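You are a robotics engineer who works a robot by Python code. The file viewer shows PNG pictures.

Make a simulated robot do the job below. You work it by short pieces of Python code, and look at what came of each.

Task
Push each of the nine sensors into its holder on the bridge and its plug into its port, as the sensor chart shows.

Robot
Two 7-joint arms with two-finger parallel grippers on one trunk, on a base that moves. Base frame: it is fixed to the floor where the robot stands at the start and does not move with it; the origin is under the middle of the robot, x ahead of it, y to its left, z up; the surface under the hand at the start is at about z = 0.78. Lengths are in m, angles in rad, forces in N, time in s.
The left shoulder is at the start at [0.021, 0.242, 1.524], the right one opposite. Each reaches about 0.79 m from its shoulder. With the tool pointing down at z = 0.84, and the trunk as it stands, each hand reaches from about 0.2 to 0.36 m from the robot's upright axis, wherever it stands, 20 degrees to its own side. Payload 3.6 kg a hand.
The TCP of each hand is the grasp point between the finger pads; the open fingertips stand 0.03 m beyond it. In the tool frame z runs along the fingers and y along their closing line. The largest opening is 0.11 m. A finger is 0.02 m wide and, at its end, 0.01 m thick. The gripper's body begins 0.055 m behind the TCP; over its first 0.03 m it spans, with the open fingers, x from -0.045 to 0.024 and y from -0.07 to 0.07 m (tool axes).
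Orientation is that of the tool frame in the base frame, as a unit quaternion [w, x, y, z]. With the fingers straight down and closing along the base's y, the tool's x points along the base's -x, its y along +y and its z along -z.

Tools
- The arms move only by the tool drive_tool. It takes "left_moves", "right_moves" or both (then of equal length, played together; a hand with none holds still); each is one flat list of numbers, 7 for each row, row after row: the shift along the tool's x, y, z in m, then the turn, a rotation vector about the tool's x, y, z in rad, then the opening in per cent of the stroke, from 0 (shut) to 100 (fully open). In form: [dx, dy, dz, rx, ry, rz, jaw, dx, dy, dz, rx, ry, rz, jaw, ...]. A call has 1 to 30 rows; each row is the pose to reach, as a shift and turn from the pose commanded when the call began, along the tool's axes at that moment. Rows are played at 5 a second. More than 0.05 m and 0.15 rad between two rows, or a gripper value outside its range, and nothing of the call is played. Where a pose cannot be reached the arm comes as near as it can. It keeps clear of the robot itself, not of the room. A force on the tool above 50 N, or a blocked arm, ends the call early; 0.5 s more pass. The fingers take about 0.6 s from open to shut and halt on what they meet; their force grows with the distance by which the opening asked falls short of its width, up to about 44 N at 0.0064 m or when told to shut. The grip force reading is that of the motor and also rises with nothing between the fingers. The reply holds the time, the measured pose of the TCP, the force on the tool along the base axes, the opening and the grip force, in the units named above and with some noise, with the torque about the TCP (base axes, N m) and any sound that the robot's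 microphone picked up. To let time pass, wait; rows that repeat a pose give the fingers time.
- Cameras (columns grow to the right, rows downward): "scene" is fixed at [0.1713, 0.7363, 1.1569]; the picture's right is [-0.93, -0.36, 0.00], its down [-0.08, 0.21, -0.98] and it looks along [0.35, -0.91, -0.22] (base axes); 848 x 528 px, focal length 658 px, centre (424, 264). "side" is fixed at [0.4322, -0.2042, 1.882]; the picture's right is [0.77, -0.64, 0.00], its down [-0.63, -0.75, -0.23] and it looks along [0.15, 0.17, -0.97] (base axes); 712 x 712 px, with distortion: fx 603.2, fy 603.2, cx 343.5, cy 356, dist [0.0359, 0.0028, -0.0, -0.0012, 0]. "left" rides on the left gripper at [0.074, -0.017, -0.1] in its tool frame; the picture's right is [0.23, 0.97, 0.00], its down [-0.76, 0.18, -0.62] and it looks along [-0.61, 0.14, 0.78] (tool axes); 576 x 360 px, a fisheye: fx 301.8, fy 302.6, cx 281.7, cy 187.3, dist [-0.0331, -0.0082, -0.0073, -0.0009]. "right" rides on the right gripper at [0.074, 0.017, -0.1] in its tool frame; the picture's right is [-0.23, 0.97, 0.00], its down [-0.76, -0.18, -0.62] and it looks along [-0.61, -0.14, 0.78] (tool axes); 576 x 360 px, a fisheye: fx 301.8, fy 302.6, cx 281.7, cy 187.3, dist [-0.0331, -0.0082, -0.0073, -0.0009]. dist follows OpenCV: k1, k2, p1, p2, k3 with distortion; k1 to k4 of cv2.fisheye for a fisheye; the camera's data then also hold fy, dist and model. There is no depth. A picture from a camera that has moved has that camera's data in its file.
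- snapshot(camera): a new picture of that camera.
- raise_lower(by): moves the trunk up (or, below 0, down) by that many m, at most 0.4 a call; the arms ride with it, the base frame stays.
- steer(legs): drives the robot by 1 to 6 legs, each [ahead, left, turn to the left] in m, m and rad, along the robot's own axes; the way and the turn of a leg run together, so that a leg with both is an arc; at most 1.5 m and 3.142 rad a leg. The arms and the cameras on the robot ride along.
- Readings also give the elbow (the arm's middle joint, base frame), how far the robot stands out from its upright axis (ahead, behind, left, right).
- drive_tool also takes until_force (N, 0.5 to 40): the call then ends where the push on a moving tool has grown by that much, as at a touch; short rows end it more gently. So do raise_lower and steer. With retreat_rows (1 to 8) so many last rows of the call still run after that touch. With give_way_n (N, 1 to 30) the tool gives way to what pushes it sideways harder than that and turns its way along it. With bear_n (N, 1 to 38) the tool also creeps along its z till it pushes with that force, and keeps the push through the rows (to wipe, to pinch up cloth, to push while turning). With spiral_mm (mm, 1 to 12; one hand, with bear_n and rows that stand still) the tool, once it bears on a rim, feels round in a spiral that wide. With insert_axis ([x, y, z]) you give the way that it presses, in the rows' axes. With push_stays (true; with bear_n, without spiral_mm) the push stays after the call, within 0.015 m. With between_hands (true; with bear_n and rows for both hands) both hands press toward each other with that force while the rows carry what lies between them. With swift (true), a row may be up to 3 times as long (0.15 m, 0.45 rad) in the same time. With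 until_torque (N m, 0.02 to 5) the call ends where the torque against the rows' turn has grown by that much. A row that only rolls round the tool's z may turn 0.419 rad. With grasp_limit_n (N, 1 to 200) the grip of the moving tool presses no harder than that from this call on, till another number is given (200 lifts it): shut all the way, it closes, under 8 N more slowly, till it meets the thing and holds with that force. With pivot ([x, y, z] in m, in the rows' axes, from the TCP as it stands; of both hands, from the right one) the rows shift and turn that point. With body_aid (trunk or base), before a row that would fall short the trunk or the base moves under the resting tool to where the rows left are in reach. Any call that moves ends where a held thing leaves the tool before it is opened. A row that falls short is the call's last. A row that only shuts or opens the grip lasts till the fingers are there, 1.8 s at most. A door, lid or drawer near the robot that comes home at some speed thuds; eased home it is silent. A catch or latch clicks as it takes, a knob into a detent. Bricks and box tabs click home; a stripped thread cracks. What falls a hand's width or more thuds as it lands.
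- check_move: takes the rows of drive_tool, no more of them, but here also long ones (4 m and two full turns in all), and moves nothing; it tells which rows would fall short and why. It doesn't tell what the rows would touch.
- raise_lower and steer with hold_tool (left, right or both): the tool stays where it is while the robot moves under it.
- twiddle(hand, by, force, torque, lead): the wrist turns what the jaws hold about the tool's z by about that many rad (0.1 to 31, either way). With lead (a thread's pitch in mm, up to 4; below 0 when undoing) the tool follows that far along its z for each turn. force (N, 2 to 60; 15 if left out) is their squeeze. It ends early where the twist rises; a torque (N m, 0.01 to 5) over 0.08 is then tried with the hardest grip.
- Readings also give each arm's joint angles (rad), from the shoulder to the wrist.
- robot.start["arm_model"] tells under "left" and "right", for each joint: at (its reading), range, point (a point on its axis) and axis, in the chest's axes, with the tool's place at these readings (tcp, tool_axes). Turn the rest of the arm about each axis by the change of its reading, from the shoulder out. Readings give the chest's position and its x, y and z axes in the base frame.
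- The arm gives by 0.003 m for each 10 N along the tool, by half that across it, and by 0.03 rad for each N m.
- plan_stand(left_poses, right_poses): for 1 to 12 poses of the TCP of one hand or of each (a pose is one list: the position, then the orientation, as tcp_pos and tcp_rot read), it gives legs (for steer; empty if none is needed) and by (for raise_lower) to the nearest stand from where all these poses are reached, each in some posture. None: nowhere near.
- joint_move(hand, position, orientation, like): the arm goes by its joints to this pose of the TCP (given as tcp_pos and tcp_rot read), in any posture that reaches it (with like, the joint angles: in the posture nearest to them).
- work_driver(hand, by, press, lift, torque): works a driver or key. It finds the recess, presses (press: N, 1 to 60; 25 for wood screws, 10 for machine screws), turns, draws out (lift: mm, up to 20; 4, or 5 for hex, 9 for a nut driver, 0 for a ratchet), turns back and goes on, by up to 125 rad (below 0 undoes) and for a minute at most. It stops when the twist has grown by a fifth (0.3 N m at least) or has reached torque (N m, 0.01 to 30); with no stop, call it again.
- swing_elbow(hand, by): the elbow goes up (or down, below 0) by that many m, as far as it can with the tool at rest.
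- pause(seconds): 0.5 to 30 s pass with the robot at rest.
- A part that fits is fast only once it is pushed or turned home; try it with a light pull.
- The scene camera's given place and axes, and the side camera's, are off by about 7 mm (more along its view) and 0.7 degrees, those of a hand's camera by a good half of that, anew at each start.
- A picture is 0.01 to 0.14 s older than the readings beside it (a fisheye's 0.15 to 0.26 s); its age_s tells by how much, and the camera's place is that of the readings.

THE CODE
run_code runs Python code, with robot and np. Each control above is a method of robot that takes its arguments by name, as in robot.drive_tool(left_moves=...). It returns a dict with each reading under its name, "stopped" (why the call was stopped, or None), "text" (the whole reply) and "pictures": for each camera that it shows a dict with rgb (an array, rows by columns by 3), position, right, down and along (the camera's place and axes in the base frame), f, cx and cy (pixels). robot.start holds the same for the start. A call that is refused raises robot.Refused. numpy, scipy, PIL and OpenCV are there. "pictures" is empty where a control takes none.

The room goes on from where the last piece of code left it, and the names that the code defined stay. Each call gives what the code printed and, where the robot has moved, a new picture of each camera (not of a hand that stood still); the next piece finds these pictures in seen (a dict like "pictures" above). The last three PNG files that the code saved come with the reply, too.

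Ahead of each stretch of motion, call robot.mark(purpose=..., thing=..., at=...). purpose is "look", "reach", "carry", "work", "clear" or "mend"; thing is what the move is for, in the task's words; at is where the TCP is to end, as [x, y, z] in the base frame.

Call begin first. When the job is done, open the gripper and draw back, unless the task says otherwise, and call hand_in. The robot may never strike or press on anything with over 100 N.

Request:
begin()

```text
The code runs in /workdir/runs/start0.
time_s: 0.0
left_tcp_pos: [0.4006, 0.0955, 1.0514]
left_tcp_rot: [0.0, 0.0, 1.0, 0.0]
left_ft_force: [0.2, 0.5, -0.6]
left_ft_torque: [-0.02, 0.01, 0.0]
left_width: 0.1098
left_finger_force: 0.0
left_joint angles: [0.267, -0.117, -0.335, 1.415, 0.698, -2.105, 1.07]
left_elbow: [0.1283, 0.1972, 1.2329]
right_tcp_pos: [0.4402, -0.3606, 1.1299]
right_tcp_rot: [0.0, 0.0, 1.0, 0.0]
right_ft_force: [0.3, 0.1, 0.0]
right_ft_torque: [0.0, 0.02, 0.01]
right_width: 0.11
right_finger_force: 0.0
right_joint angles: [0.463, -0.031, 0.429, 1.487, 1.99, 2.426, 1.765]
right_elbow: [0.184, -0.2473, 1.2555]
trunk travel left (down, up): [-0.637, 0.126]
robot x, y, heading: [-0.0005, 0.0031, -0.004]
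stands out: [0.492, 0.271, 0.301, 0.431]
chest position: [0.0018, 0.0006, 1.5239]
chest axes: [[1.0, 0.0, -0.0041], [0.0, 1.0, 0.0001], [0.0041, -0.0001, 1.0]]
at 0 s; pictures: scene, right, left, side
```

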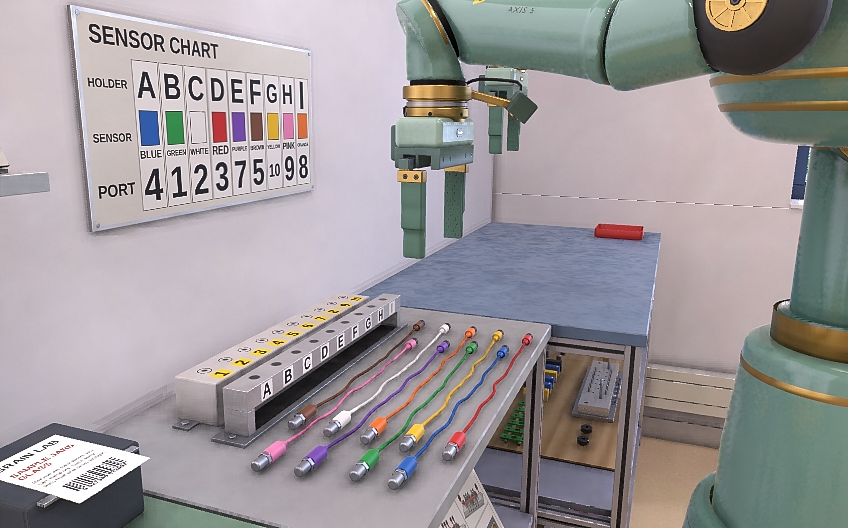

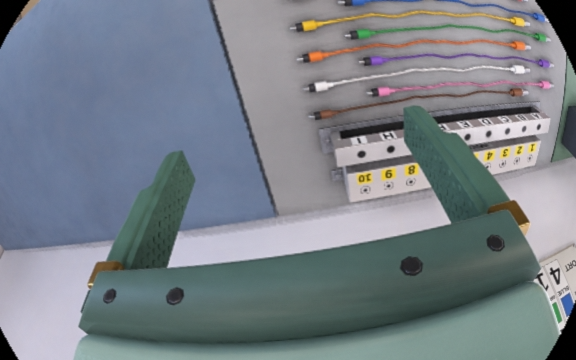

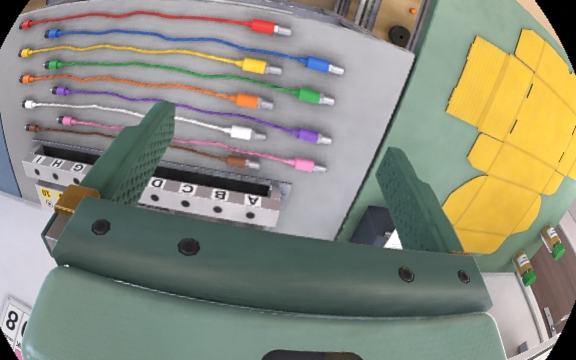

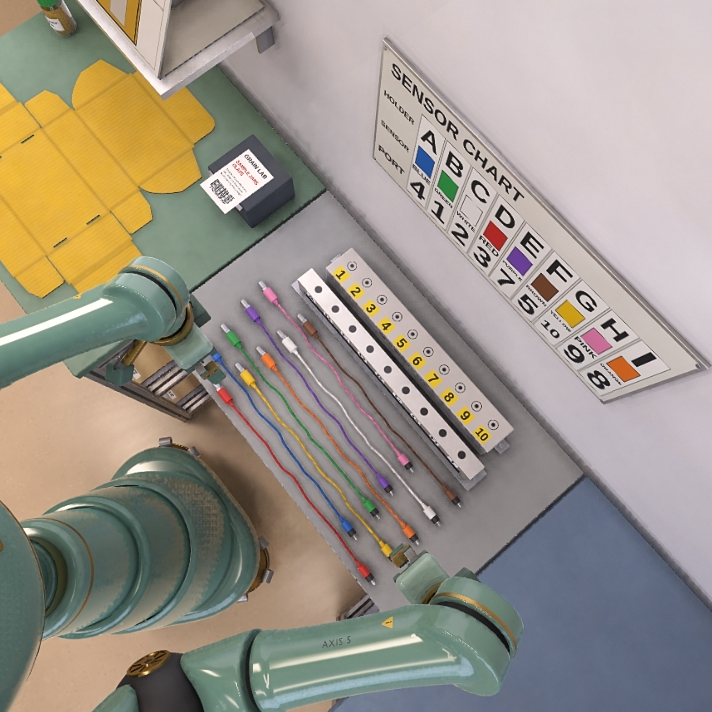

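```python
import cv2, json
from PIL import Image
S=robot.start
print(S.keys())
for k,v in S['pictures'].items():
    print(k,{a:(b if a!='rgb' else b.shape) for a,b in v.items()})
print(S['arm_model'])
def crop(img,x0,y0,x1,y1,s,name,grid=None):
    c=img[y0:y1,x0:x1]
    c=cv2.resize(c,None,fx=s,fy=s,interpolation=cv2.INTER_CUBIC)
    if grid:
        for x in range((x0//grid+1)*grid,x1,grid):
            X=int((x-x0+0.5)*s); cv2.line(c,(X,0),(X,8),(255,0,0),1); cv2.putText(c,str(x),(X-12,20),0,0.35,(255,0,0),1)
        for y in range((y0//grid+1)*grid,y1,grid):
            Y=int((y-y0+0.5)*s); cv2.line(c,(0,Y),(8,Y),(255,0,0),1); cv2.putText(c,str(y),(10,Y+4),0,0.35,(255,0,0),1)
    Image.fromarray(c).save(name)
P=S['pictures']
crop(P['scene']['rgb'],160,280,560,500,3,'a.png',20)
crop(P['side']['rgb'],190,230,530,600,3,'b.png',20)
crop(P['scene']['rgb'],60,0,330,240,4,'c.png',20)
```

```text
dict_keys(['stopped', 'text', 'time_s', 'left_tcp_pos', 'left_tcp_rot', 'left_ft_force', 'left_ft_torque', 'left_width', 'left_finger_force', 'left_joint angles', 'left_elbow', 'right_tcp_pos', 'right_tcp_rot', 'right_ft_force', 'right_ft_torque', 'right_width', 'right_finger_force', 'right_joint angles', 'right_elbow', 'trunk travel left (down, up)', 'robot x, y, heading', 'stands out', 'chest position', 'chest axes', 'pictures', 'arm_model'])
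scene {'position': array([0.1713, 0.7363, 1.1569]), 'right': array([-0.9321, -0.3621,  0.    ]), 'down': array([-0.08  ,  0.206 , -0.9753]), 'along': array([ 0.3531, -0.9091, -0.221 ]), 'f': 657.6, 'cx': 424.0, 'cy': 264.0, 'age_s': 0.089, 'rgb': (528, 848, 3)}
right {'position': array([ 0.3672, -0.3435,  1.2293]), 'right': array([2.274e-01, 9.738e-01, 2.000e-04]), 'down': array([ 0.7617, -0.178 ,  0.623 ]), 'along': array([ 0.6067, -0.1416, -0.7822]), 'f': 301.8, 'cx': 281.7, 'cy': 187.3, 'fy': 302.6, 'dist': array([-0.0331, -0.0082, -0.0073, -0.0009]), 'model': 'fisheye', 'age_s': 0.22, 'rgb': (360, 576, 3)}
left {'position': array([0.3269, 0.0791, 1.1528]), 'right': array([-2.273e-01,  9.739e-01,  2.000e-04]), 'down': array([0.7615, 0.1776, 0.6234]), 'along': array([ 0.6071,  0.1419, -0.7819]), 'f': 301.8, 'cx': 281.7, 'cy': 187.3, 'fy': 302.6, 'dist': array([-0.0331, -0.0082, -0.0073, -0.0009]), 'model': 'fisheye', 'age_s': 0.222, 'rgb': (360, 576, 3)}
side {'position': array([ 0.4322, -0.2042,  1.882 ]), 'right': array([ 0.766 , -0.6429,  0.    ]), 'down': array([-0.6263, -0.7462, -0.2259]), 'along': array([ 0.1452,  0.173 , -0.9742]), 'f': 603.2, 'cx': 343.5, 'cy': 356.0, 'fy': 603.2, 'dist': array([ 0.0359,  0.0028, -0.    , -0.0012,  0.    ]), 'model': 'radial', 'age_s': 0.045, 'rgb': (712, 712, 3)}
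{'left': {'at': [0.26756, -0.11729, -0.33423, 1.41564, 0.69866, -2.10539, 1.07024], 'range': [[-1.15192, 2.96706], [-0.40143, 2.56563], [-2.56563, 2.56563], [0.03491, 2.51327], [-2.86234, 2.86234], [-2.86234, 2.86234], [-3.00197, 3.00197]], 'point': [[0.0195, 0.1738, 0.0002], [0.0195, 0.2418, 0.0002], [0.0441, 0.2309, -0.0894], [0.1277, 0.1958, -0.2902], [0.217, 0.1625, -0.3066], [0.3993, 0.0959, -0.28], [0.3995, 0.096, -0.335]], 'axis': [[0.0, -1.0, 0.0001], [0.9643, 0.0, 0.2647], [-0.2628, 0.1172, 0.9577], [-0.3457, -0.9381, 0.0199], [-0.9306, 0.34, -0.1356], [-0.7617, -0.4155, 0.4971], [-0.004, -0.0001, 1.0]], 'slides': [False, False, False, False, False, False, False], 'tcp': [0.4, 0.096, -0.47], 'tool_axes': [[-1.0, 0.0001, -0.004], [0.0001, 1.0, 0.0001], [0.004, 0.0001, -1.0]]}, 'right': {'at': [0.46286, -0.03107, 0.42865, 1.48789, 1.99002, 2.42653, 1.764], 'range': [[-1.15192, 2.96706], [-0.40143, 2.56563], [-2.56563, 2.56563], [0.03491, 2.51327], [-2.86234, 2.86234], [-2.86234, 2.86234], [-3.00197, 3.00197]], 'point': [[0.0195, -0.1735, 0.0003], [0.0195, -0.2416, 0.0003], [0.0613, -0.2387, -0.0834], [0.1827, -0.244, -0.2672], [0.2724, -0.28, -0.2647], [0.4396, -0.3606, -0.2021], [0.4398, -0.3606, -0.2571]], 'axis': [[0.0, -1.0, 0.0001], [-0.8946, 0.0, -0.4468], [0.4466, 0.031, -0.8942], [-0.3592, -0.9091, -0.211], [0.8536, -0.4114, 0.3194], [0.8519, 0.1663, -0.4966], [0.0042, 0.0002, -1.0]], 'slides': [False, False, False, False, False, False, False], 'tcp': [0.4403, -0.3606, -0.3921], 'tool_axes': [[-1.0, 0.0001, -0.0041], [0.0001, 1.0, 0.0002], [0.0042, 0.0002, -1.0]]}}
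at 0 s; pictures: a.png, b.png, c.png
```

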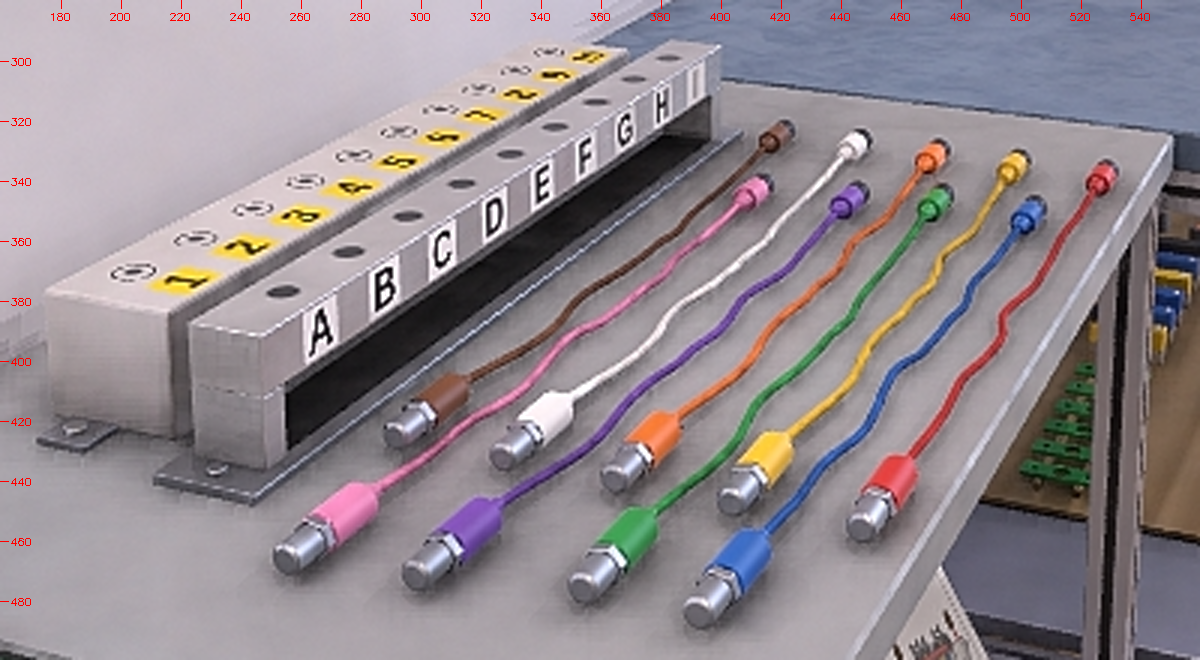

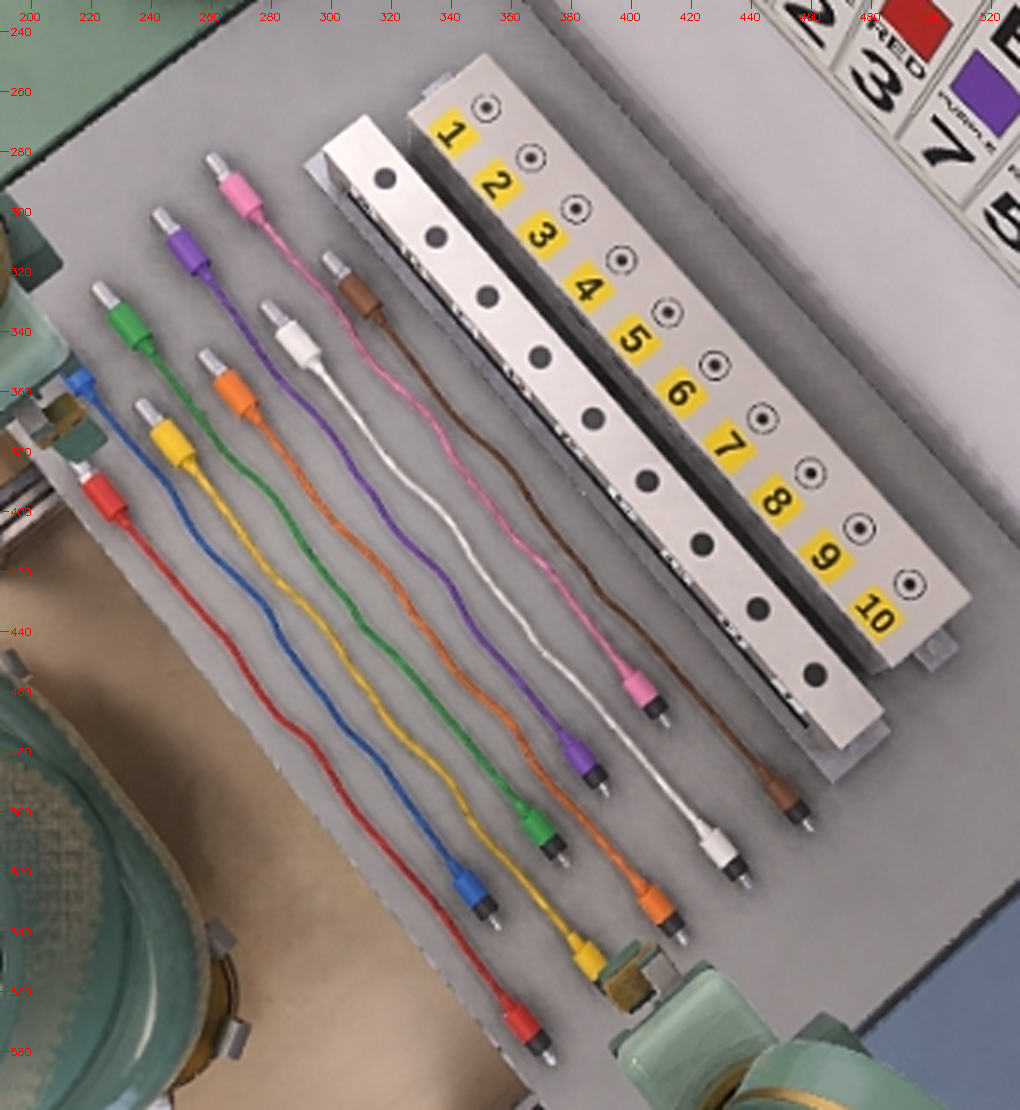

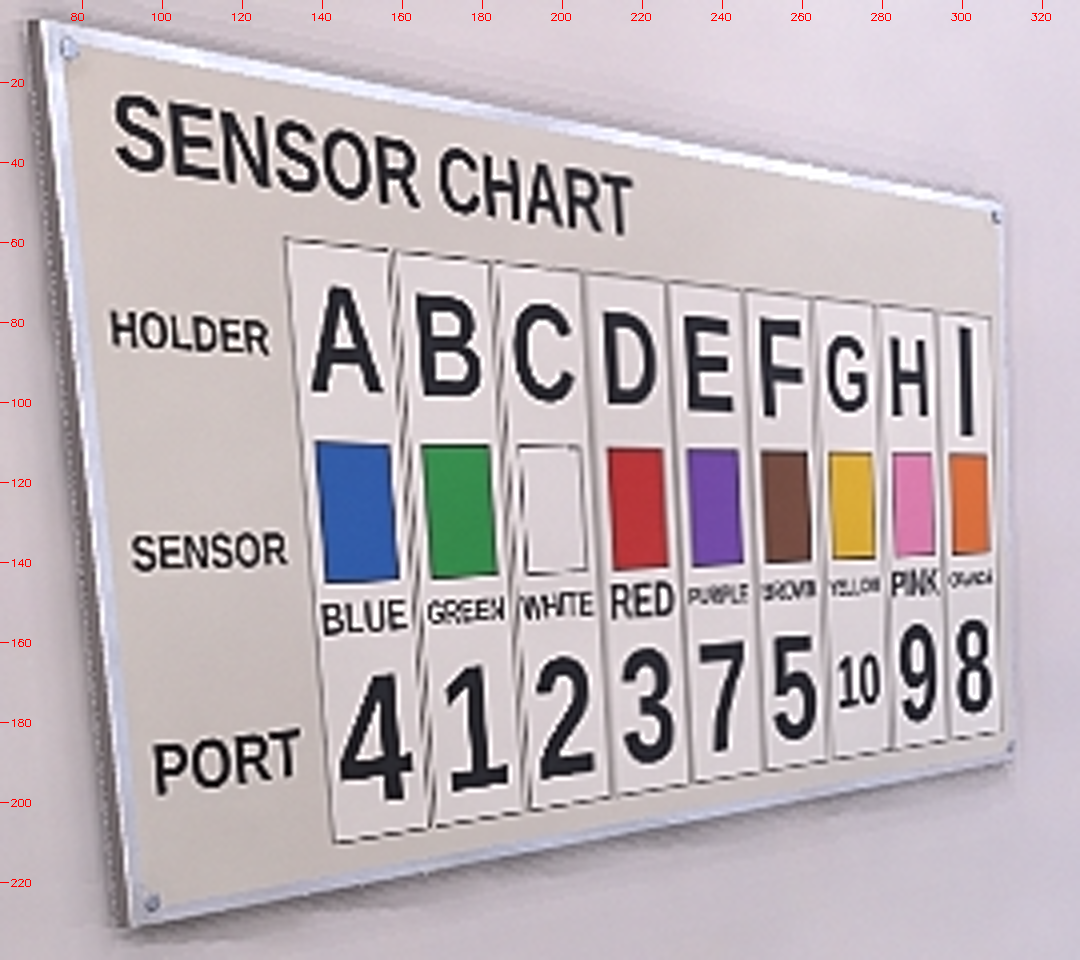

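```python
crop(P['left']['rgb'],0,0,400,260,3,'a.png',20)
crop(P['right']['rgb'],270,0,576,220,4,'b.png',20)
crop(P['side']['rgb'],340,430,490,600,7,'c.png',10)
```

```text
at 0 s; pictures: a.png, b.png, c.png
```

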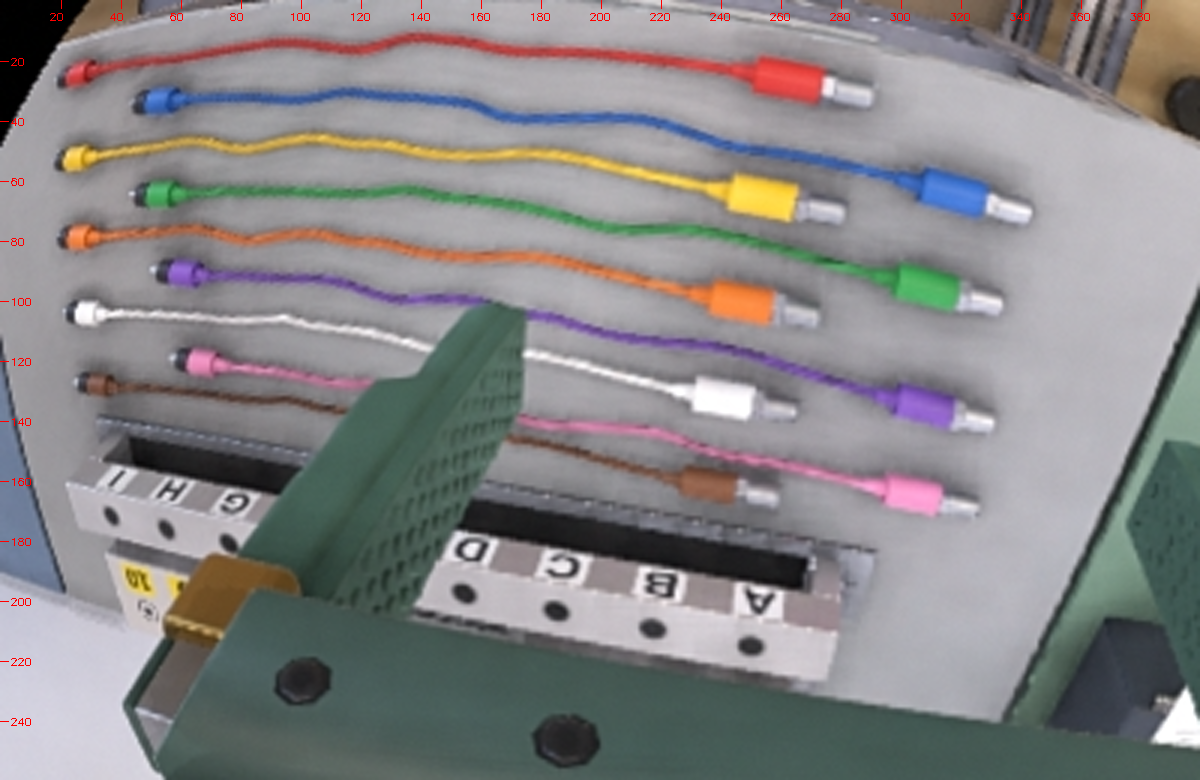

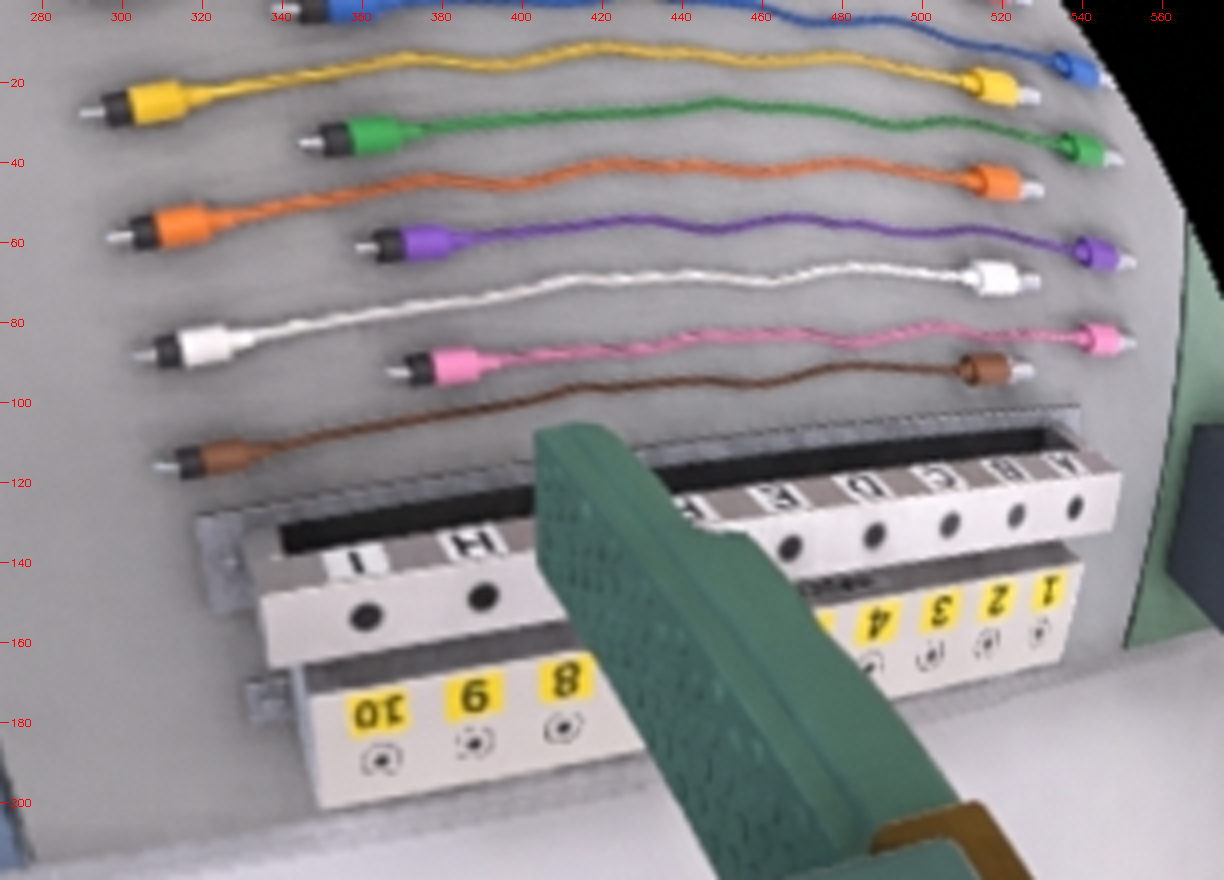

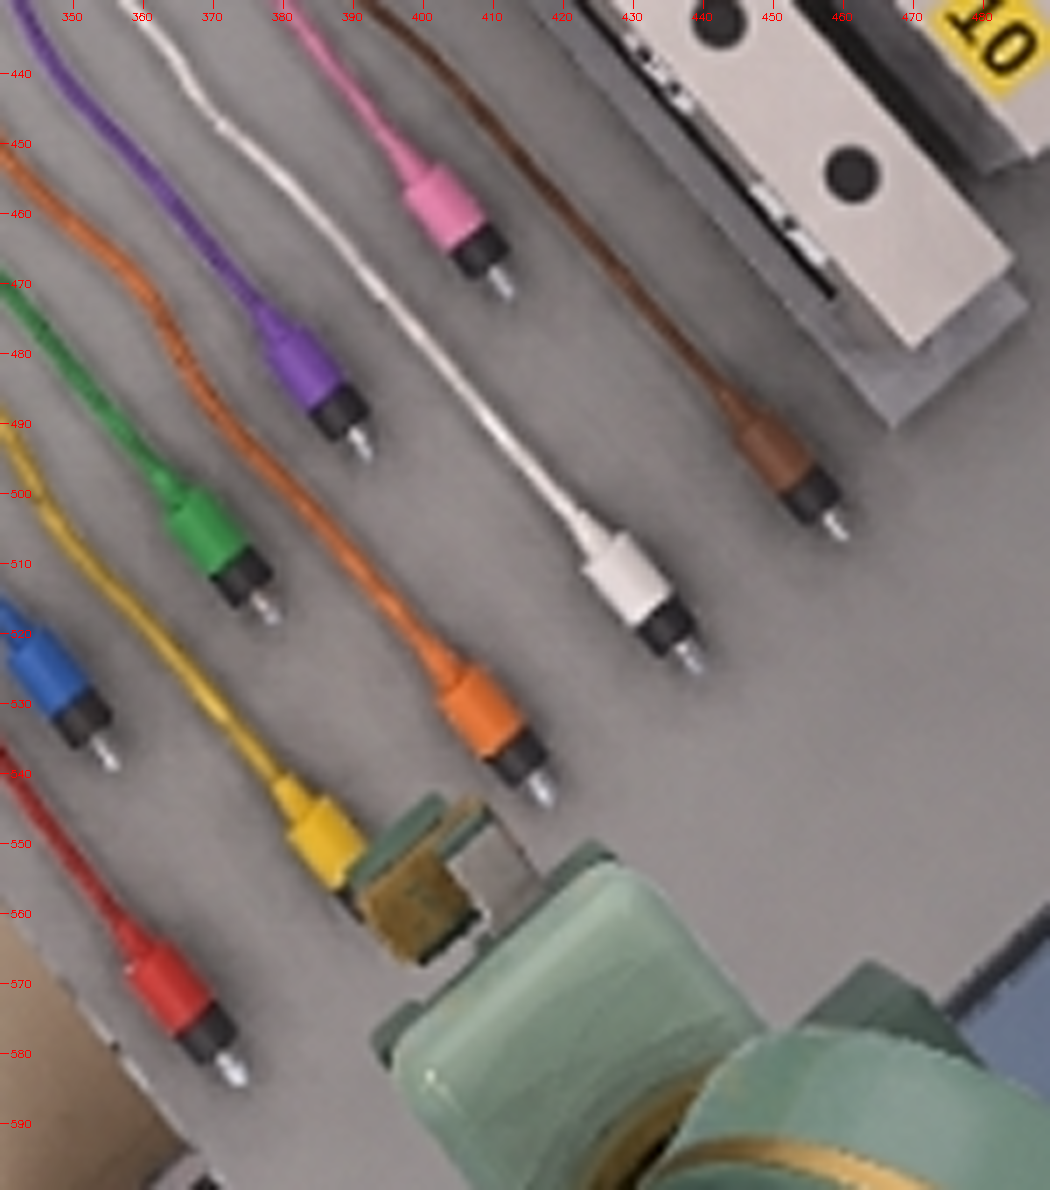

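```python
from scipy.spatial.transform import Rotation as Rot
from scipy.optimize import least_squares
def camR(c):
    M=np.array([c['right'],c['down'],c['along']]).T
    u,s,vt=np.linalg.svd(M); return u@vt
def proj(c,X,R=None,p=None):
    R=camR(c) if R is None else R; p=c['position'] if p is None else p
    X=np.atleast_2d(X); Y=(X-p)@R
    fx=c['f']; fy=c.get('fy',fx); m=c.get('model')
    if m=='fisheye':
        r=np.hypot(Y[:,0],Y[:,1]); th=np.arctan2(r,Y[:,2]); k=c['dist']
        td=th*(1+k[0]*th**2+k[1]*th**4+k[2]*th**6+k[3]*th**8)
        x=Y[:,0]/np.maximum(r,1e-12)*td; y=Y[:,1]/np.maximum(r,1e-12)*td
    else:
        x=Y[:,0]/Y[:,2]; y=Y[:,1]/Y[:,2]
        if m=='radial':
            k1,k2,p1,p2,k3=c['dist']; r2=x*x+y*y; g=1+k1*r2+k2*r2**2+k3*r2**3
            x,y=x*g+2*p1*x*y+p2*(r2+2*x*x), y*g+p1*(r2+2*y*y)+2*p2*x*y
    return np.stack([fx*x+c['cx'],fy*y+c['cy']],1)
def ray(c,uv,R=None):
    R=camR(c) if R is None else R
    fx=c['f']; fy=c.get('fy',fx); m=c.get('model')
    x=(uv[0]-c['cx'])/fx; y=(uv[1]-c['cy'])/fy
    if m=='fisheye':
        td=np.hypot(x,y); th=td; k=c['dist']
        for _ in range(30): th=td/(1+k[0]*th**2+k[1]*th**4+k[2]*th**6+k[3]*th**8)
        d=np.array([x/max(td,1e-12)*np.sin(th),y/max(td,1e-12)*np.sin(th),np.cos(th)])
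    else:
        if m=='radial':
            K=np.array([[1,0,0],[0,1,0],[0,0,1.]]); x,y=cv2.undistortPoints(np.array([[[x,y]]]),K,np.array(c['dist']))[0,0]
        d=np.array([x,y,1.]); d/=np.linalg.norm(d)
    return R@d
def onz(c,uv,z):
    d=ray(c,uv); p=c['position']; return p+d*(z-p[2])/d[2]
def tri(obs):
    A=np.zeros((3,3)); b=np.zeros(3)
    for c,uv in obs:
        d=ray(c,uv); M=np.eye(3)-np.outer(d,d); A+=M; b+=M@c['position']
    return np.linalg.solve(A,b)
def dark(img,uv,r=5,it=3):
    g=cv2.cvtColor(img,cv2.COLOR_RGB2GRAY).astype(float)
    u,v=uv
    rx,ry=(r,r) if np.isscalar(r) else r
    for _ in range(it):
        x0,x1,y0,y1=int(round(u-rx-1)),int(round(u+rx+2)),int(round(v-ry-1)),int(round(v+ry+2))
        xs,ys=np.meshgrid(np.arange(x0,x1),np.arange(y0,y1)); p=g[y0:y1,x0:x1]
        m=((xs-u)/rx)**2+((ys-v)/ry)**2<=1
        bg=np.percentile(p[m],80); lo=p[m].min()
        w=np.clip((bg-p)/(bg-lo)-0.25,0,0.5)*m
        u=(w*xs).sum()/w.sum(); v=(w*ys).sum()/w.sum()
    return np.array([u,v])
def un(x0,y0,s,pts): return [np.array([x0+(x+.5)/s-.5,y0+(y+.5)/s-.5]) for x,y in pts]
O={}
L='ABCDEFGHI'
for n,p in zip(L,un(190,230,3,[(385,178),(436,237),(487,296),(540,357),(593,419),(647,481),(702,544),(758,609),(815,674)])): O[('side',n)]=dark(P['side']['rgb'],p,6)
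for n,p in zip(range(1,11),un(190,230,3,[(486,107),(531,158),(576,209),(621,260),(668,312),(715,365),(762,419),(811,473),(860,528),(910,584)])): O[('side',n)]=dark(P['side']['rgb'],p,2.8)
for n,p in zip(L,un(160,280,3,[(283,291),(348,251),(408,216),(462,184),(510,154),(555,127),(596,102),(634,79),(669,58)])): O[('scene',n)]=dark(P['scene']['rgb'],p,(7,3.5))
for n,p in zip(range(1,11),un(160,280,3,[(133,272),(196,239),(253,209),(305,181),(354,156),(399,132),(440,110),(479,89),(516,70),(549,52)])): O[('scene',n)]=dark(P['scene']['rgb'],p,(3.5,1.6))
for n,p in zip('ABCDGHI',un(0,0,3,[(751,646),(652,629),(556,610),(464,592),(228,542),(167,529),(111,516)])):
    if n!='G': O[('left',n)]=dark(P['left']['rgb'],p,6 if n in 'ABCD' else 5)
for n,p in zip('ABCDEHI',un(270,0,4,[(1075,508),(1016,515),(950,524),(874,535),(790,548),(483,597),(366,616)])): O[('right',n)]=dark(P['right']['rgb'],p,5 if n in 'HI' else 4.2)
for n,p in zip([10,9,8,3,2,1],un(270,0,4,[(382,761),(475,743),(563,727),(931,656),(988,644),(1040,634)])): O[('right',n)]=dark(P['right']['rgb'],p,2.8 if n>7 else 2)
for k,v in O.items(): print(k,v.round(2))
for n in list(L)+list(range(1,11)):
    obs=[(P[c],O[(c,n)]) for c in P if (c,n) in O]
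    X=tri(obs); print(n,X.round(4),[(proj(c,X)[0]-uv).round(1).tolist() for c,uv in obs])
```

```text
('side', 'A') [317.97 289.04]
('side', 'B') [334.93 308.62]
('side', 'C') [352.09 328.46]
('side', 'D') [369.57 348.69]
('side', 'E') [387.31 369.11]
('side', 'F') [405.33 389.94]
('side', 'G') [423.64 411.1 ]
('side', 'H') [442.27 432.57]
('side', 'I') [461.28 454.48]
('side', 1) [351.68 265.33]
('side', 2) [366.47 282.1 ]
('side', 3) [381.54 299.12]
('side', 4) [396.8  316.28]
('side', 5) [412.25 333.67]
('side', 6) [427.81 351.25]
('side', 7) [443.69 369.16]
('side', 8) [459.83 387.21]
('side', 9) [476.21 405.61]
('side', 10) [492.76 424.34]
('scene', 'A') [254.1  376.77]
('scene', 'B') [275.81 363.57]
('scene', 'C') [295.53 351.69]
('scene', 'D') [313.39 340.86]
('scene', 'E') [329.73 330.9 ]
('scene', 'F') [344.64 321.81]
('scene', 'G') [358.33 313.53]
('scene', 'H') [370.83 305.92]
('scene', 'I') [382.39 298.86]
('scene', 1) [203.84 370.12]
('scene', 2) [224.86 359.09]
('scene', 3) [244. 349.]
('scene', 4) [261.46 339.9 ]
('scene', 5) [277.6  330.96]
('scene', 6) [292.43 323.12]
('scene', 7) [306.35 315.9 ]
('scene', 8) [319.61 308.61]
('scene', 9) [331.48 302.9 ]
('scene', 10) [342.79 296.68]
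('left', 'A') [249.79 214.97]
('left', 'B') [217.1  209.21]
('left', 'C') [184.98 203.33]
('left', 'D') [154.31 197.4 ]
('left', 'H') [ 55.02 176.03]
('left', 'I') [ 36.72 171.57]
('right', 'A') [538.31 126.57]
('right', 'B') [523.61 128.53]
('right', 'C') [507.02 130.86]
('right', 'D') [488.17 133.55]
('right', 'E') [467.06 136.71]
('right', 'H') [390.34 148.86]
('right', 'I') [361.09 153.85]
('right', 10) [364.99 189.76]
('right', 9) [388.15 185.56]
('right', 8) [410.48 181.49]
('right', 3) [502.48 163.48]
('right', 2) [516.49 160.54]
('right', 1) [529.33 157.83]
A [0.6339 0.1058 0.8418] [[4.4, 1.8], [-0.4, -0.2], [1.6, 3.3], [0.8, -0.6]]
B [0.6339 0.0578 0.8416] [[4.6, 1.6], [-0.5, -0.1], [1.7, 3.2], [0.8, -0.8]]
C [0.6339 0.0099 0.8416] [[4.7, 1.3], [-0.6, 0.0], [1.8, 3.0], [0.8, -1.0]]
D [ 0.6339 -0.0382  0.8414] [[4.8, 1.1], [-0.6, 0.2], [1.8, 2.8], [0.8, -1.2]]
E [ 0.635  -0.0848  0.8416] [[3.7, 1.1], [0.1, 0.9], [0.8, -2.4]]
F [ 0.6359 -0.1332  0.8419] [[3.5, 0.6], [1.3, -2.8]]
G [ 0.6361 -0.1815  0.8415] [[3.5, 0.6], [1.4, -3.0]]
H [ 0.6343 -0.2305  0.8405] [[5.0, 0.9], [-0.4, 1.0], [1.3, 1.8], [1.0, -2.0]]
I [ 0.6346 -0.2788  0.8401] [[5.1, 0.8], [-0.2, 1.1], [1.2, 1.6], [1.1, -2.2]]
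1 [0.7124 0.1043 0.8388] [[3.4, 1.4], [0.3, 0.5], [0.7, -1.8]]
2 [0.7124 0.0622 0.8386] [[3.4, 1.4], [0.3, 0.5], [0.7, -1.9]]
3 [0.7123 0.0201 0.8384] [[3.4, 1.3], [0.2, 0.6], [0.7, -2.1]]
4 [ 0.7129 -0.0219  0.8386] [[3.3, 0.8], [0.9, -2.5]]
5 [ 0.713  -0.0641  0.8389] [[3.4, 0.8], [1.0, -2.7]]
6 [ 0.7132 -0.106   0.8386] [[3.5, 0.8], [1.1, -2.9]]
7 [ 0.7134 -0.1483  0.8381] [[3.5, 0.7], [1.2, -3.0]]
8 [ 0.7127 -0.1908  0.8374] [[3.8, 1.4], [0.4, 1.1], [1.0, -2.6]]
9 [ 0.7132 -0.233   0.836 ] [[3.8, 1.3], [0.3, 1.1], [1.1, -2.8]]
10 [ 0.7132 -0.2753  0.836 ] [[4.0, 1.4], [0.4, 1.2], [1.3, -2.9]]
at 0 s; pictures: none, as the robot has not moved
```

```python
img=P['scene']['rgb'].copy()
crop(img,370,0,600,270,4,'a.png',20)
crop(P['side']['rgb'],80,230,260,420,5,'b.png',20)
crop(P['side']['rgb'],360,520,560,712,5,'c.png',20)
for nm,uv in [('table back L',(330,190)),('table back R',(584,476)),('front R',(378,612)),('front L',(190,292))]:
    print(nm,onz(P['side'],uv,0.78).round(3))
for nm,uv in zip(['br FL','br BL','br FR','br BR','box FL','box BL','box FR','box BR'],un(190,230,3,[(323,148),(365,115),(842,748),(883,713),(408,116),(487,55),(893,665),(970,597)])):
    print(nm,onz(P['side'],uv,0.84).round(3))
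```

```text
table back L [0.795 0.269 0.78 ]
table back R [ 0.784 -0.452  0.78 ]
front R [ 0.355 -0.388  0.78 ]
front L [0.452 0.277 0.78 ]
br FL [0.616 0.146 0.84 ]
br BL [0.649 0.146 0.84 ]
br FR [ 0.615 -0.32   0.84 ]
br BR [ 0.646 -0.321  0.84 ]
box FL [0.669 0.128 0.84 ]
box BL [0.731 0.128 0.84 ]
box FR [ 0.668 -0.305  0.84 ]
box BR [ 0.728 -0.305  0.84 ]
at 0 s; pictures: a.png, b.png, c.png
```

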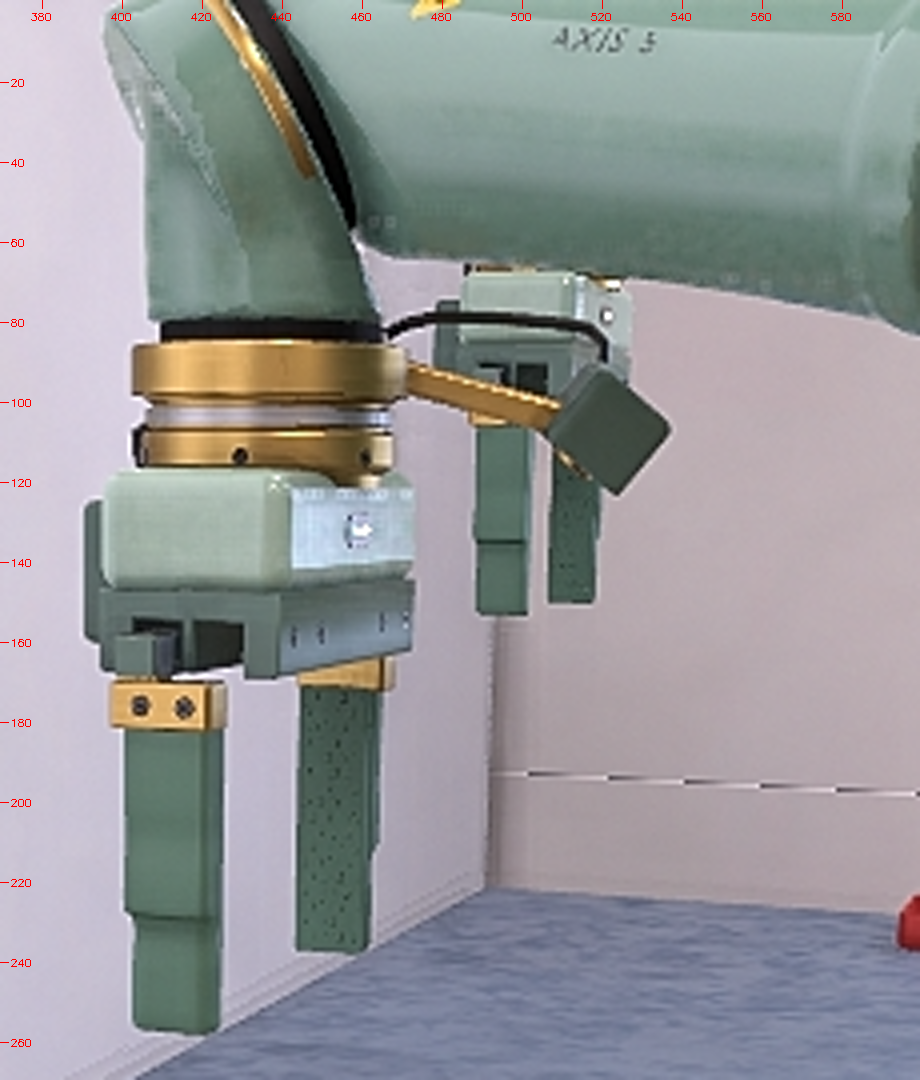

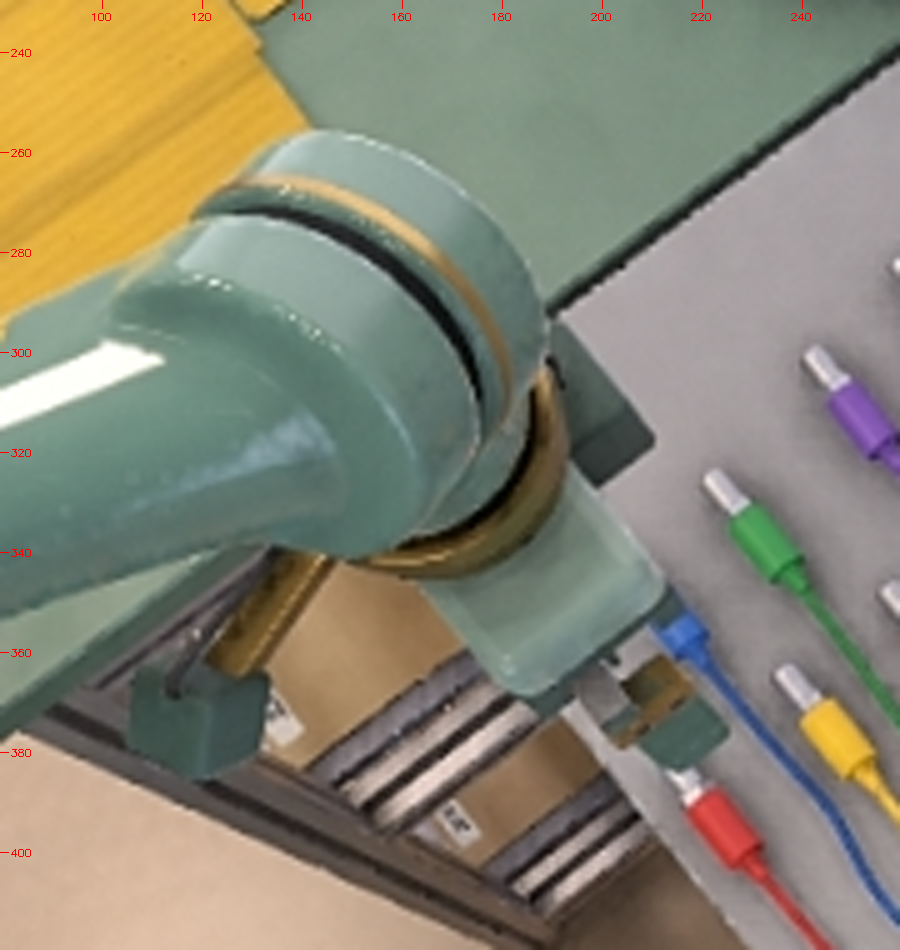

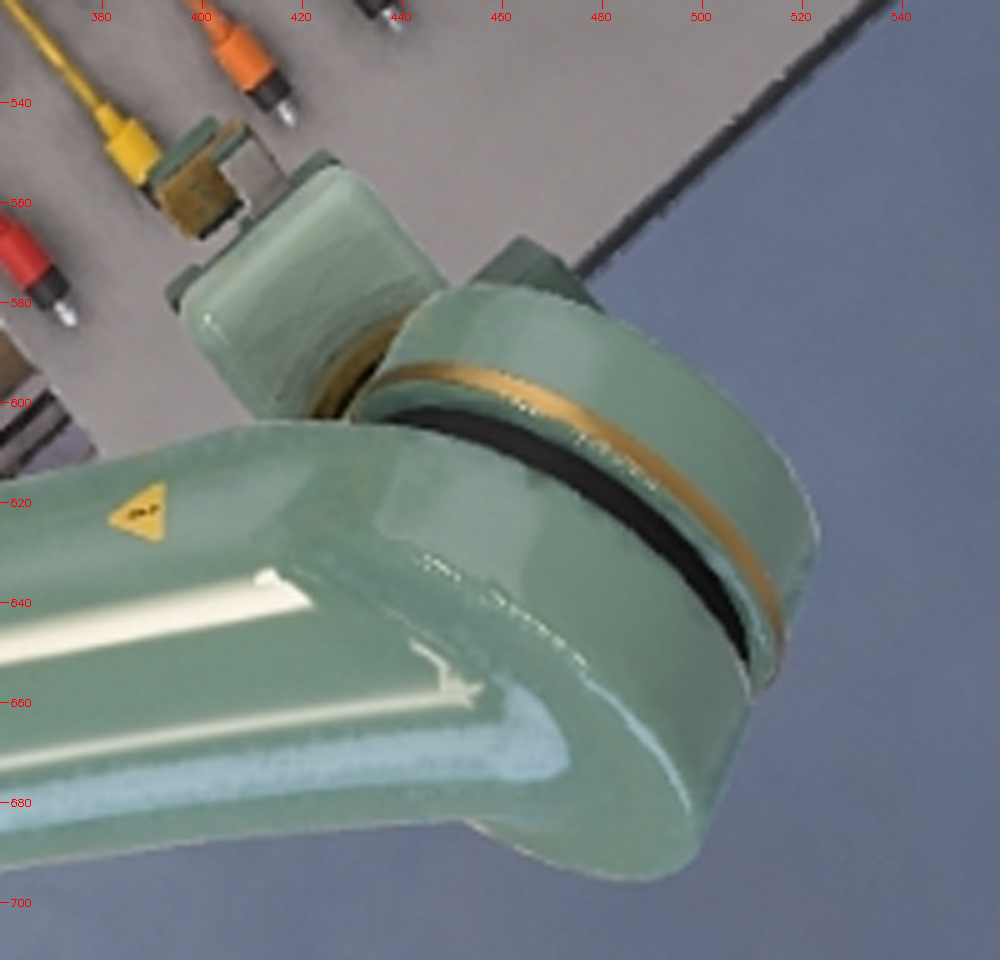

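```python
COL=['red','blue','yellow','green','orange','purple','white','pink','brown']
# hand-clicked centres of the coloured bodies
Sx={}
for n,p in zip(COL,un(190,230,3,[(103,497),(None or 75,378),(172,443),(129,326),(236,394),(187,251),(297,343),(240,195),(359,295)])):
    if n!='blue': Sx[('side','s'+n)]=p
for n,p in zip(COL,un(190,230,3,[(522,1021),(472,888),(592,962),(539,828),(657,904),(580,755),(718,847),(641,689),(781,792)])):
    if n!='yellow': Sx[('side','p'+n)]=p
for n,p in zip(COL,un(0,0,3,[(789,80),(953,193),(763,197),(927,289),(742,302),(924,406),(724,398),(913,495),(709,485)])): Sx[('left','s'+n)]=p
for n,p in zip(COL[2:],un(270,0,4,[(157,102),(374,136),(181,227),(426,244),(204,346),(455,367),(226,458)])): Sx[('right','p'+n)]=p
for n,p in zip(COL,un(160,280,3,[(890,482),(741,561),(764,459),(628,539),(652,439),(470,529),(545,417),(346,514),(441,399)])): Sx[('scene','s'+n)]=p
for n,p in zip(COL,un(160,280,3,[(1101,179),(1029,214),(1014,168),(936,204),(932,156),(849,201),(854,147),(754,191),(775,137)])): Sx[('scene','p'+n)]=p
for n,p in zip(COL,un(0,0,3,[(80,73),(160,100),(78,157),(158,194),(79,237),(183,273),(88,313),(203,362),(98,384)])): Sx[('left','p'+n)]=p
for n,p in zip(COL[1:],un(270,0,4,[(1078,68),(993,86),(1083,148),(996,182),(1097,253),(994,277),(1103,339),(988,369)])): Sx[('right','s'+n)]=p
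ALL={**O,**Sx}
names=sorted({k[1] for k in ALL},key=str); cams=['scene','side','left','right']
X0=np.array([tri([(P[c],ALL[(c,n)]) for c in cams if (c,n) in ALL]) for n in names])
def res(v):
    r=[]; X=v[24:].reshape(-1,3)
    for i,c in enumerate(cams):
        d=v[6*i:6*i+6]; R=camR(P[c])@Rot.from_rotvec(d[:3]).as_matrix(); p=P[c]['position']+d[3:]
        s=1 if i<2 else .55
        r+=list(d[:3]/(0.008*s))+list(d[3:]/(0.005*s))
        for j,n in enumerate(names):
            if (c,n) in ALL: r+=list((proj(P[c],X[j],R,p)[0]-ALL[(c,n)])/(0.2 if (c,n) in O else 0.6))
    zs=np.array([X[names.index('s'+n)][2] for n in COL]); zp=np.array([X[names.index('p'+n)][2] for n in COL]); zh=np.array([X[names.index(n)][2] for n in L]); zq=np.array([X[names.index(n)][2] for n in range(1,11)])
    for z in (zs,zp,zh,zq): r+=list((z-z.mean())/0.0003)
    return np.array(r)
sol=least_squares(res,np.r_[np.zeros(24),X0.ravel()],loss='soft_l1')
print(sol.cost); print(sol.x[:24].reshape(4,6).round(4))
XX=dict(zip(names,sol.x[24:].reshape(-1,3)))
for n in names: print(n,XX[n].round(4))
```

```text
23.26992288672777
[[ 0.0041  0.0138 -0.0074  0.0026 -0.0001 -0.0039]
 [-0.0053 -0.0011 -0.0039  0.0031  0.0027 -0.0034]
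 [-0.0018 -0.0018  0.0031 -0.0013  0.0015  0.0022]
 [ 0.0008  0.0031 -0.0071 -0.0003 -0.0029  0.    ]]
1 [0.7058 0.1004 0.8391]
10 [ 0.7057 -0.2775  0.8392]
2 [0.7057 0.0584 0.8391]
3 [0.7056 0.0164 0.8391]
4 [ 0.7058 -0.0256  0.839 ]
5 [ 0.7058 -0.0676  0.8393]
6 [ 0.7059 -0.1094  0.8392]
7 [ 0.7058 -0.1514  0.8391]
8 [ 0.7056 -0.1936  0.8395]
9 [ 0.7058 -0.2355  0.839 ]
A [0.6288 0.1033 0.843 ]
B [0.629  0.0554 0.8428]
C [0.629  0.0076 0.8428]
D [ 0.629  -0.0404  0.8428]
E [ 0.629  -0.0883  0.8428]
F [ 0.6291 -0.1364  0.8428]
G [ 0.629  -0.1844  0.8428]
H [ 0.6291 -0.2323  0.8428]
I [ 0.6292 -0.2804  0.8427]
pblue [ 0.4038 -0.2478  0.7882]
pbrown [ 0.5781 -0.3222  0.7883]
pgreen [ 0.4556 -0.2467  0.7883]
porange [ 0.4804 -0.323   0.7882]
ppink [ 0.5539 -0.2245  0.7883]
ppurple [ 0.5008 -0.2311  0.7883]
pred [ 0.3799 -0.3217  0.7882]
pwhite [ 0.529  -0.3224  0.7882]
pyellow [ 0.4308 -0.3218  0.7882]
sblue [0.4112 0.1453 0.7904]
sbrown [0.5774 0.07   0.7904]
sgreen [0.4554 0.1459 0.7903]
sorange [0.4799 0.07   0.7903]
spink [0.5608 0.1682 0.7904]
spurple [0.5122 0.1603 0.7903]
sred [0.3794 0.0703 0.7904]
swhite [0.5285 0.0699 0.7904]
syellow [0.4312 0.0702 0.7904]
at 0 s; pictures: none, as the robot has not moved
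```

```python
CORR={c:sol.x[6*i:6*i+6].copy() for i,c in enumerate(cams)}
def fix(c,name):
    d=CORR[name]; R=camR(c)@Rot.from_rotvec(d[:3]).as_matrix()
    o=dict(c); o['right'],o['down'],o['along']=R[:,0],R[:,1],R[:,2]; o['position']=c['position']+d[3:]; return o
PF={n:fix(P[n],n) for n in cams}
def ortho(c,o,eu,ev,w,h,res_,tick=0.01):
    # image plane through o: columns along eu, rows along ev, centred
    us=(np.arange(int(w/res_))-w/res_/2)*res_; vs=(np.arange(int(h/res_))-h/res_/2)*res_
    U,V=np.meshgrid(us,vs); X=np.array(o)+U[...,None]*np.array(eu)+V[...,None]*np.array(ev)
    uv=proj(c,X.reshape(-1,3)).reshape(*U.shape,2).astype(np.float32)
    im=cv2.remap(c['rgb'],uv[...,0],uv[...,1],cv2.INTER_CUBIC)
    for k in range(-60,61):
        a=int(round((k*tick+w/2)/res_)); b=int(round((k*tick+h/2)/res_)); l=14 if k==0 else 6
        cv2.line(im,(a,0),(a,l),(255,0,0),1); cv2.line(im,(0,b),(l,b),(255,0,0),1)
        cv2.line(im,(a,im.shape[0]-1),(a,im.shape[0]-1-l),(255,0,0),1); cv2.line(im,(im.shape[1]-1,b),(im.shape[1]-1-l,b),(255,0,0),1)
    return im
rows=[]
for cn,k in [('left','sred'),('left','syellow'),('side','syellow'),('right','pyellow'),('right','porange'),('side','porange')]:
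    rows.append(ortho(PF[cn],XX[k],[0,1,0],[1,0,0],0.1,0.036,0.0002))
Image.fromarray(np.hstack([np.vstack(rows[:3]),np.vstack(rows[3:])])).save('a.png')
Image.fromarray(ortho(PF['side'],[0.55,-0.08,0.785],[0,-1,0],[-1,0,0],0.7,0.5,0.0006,0.05)).save('b.png')
```

```text
at 0 s; pictures: a.png, b.png
```

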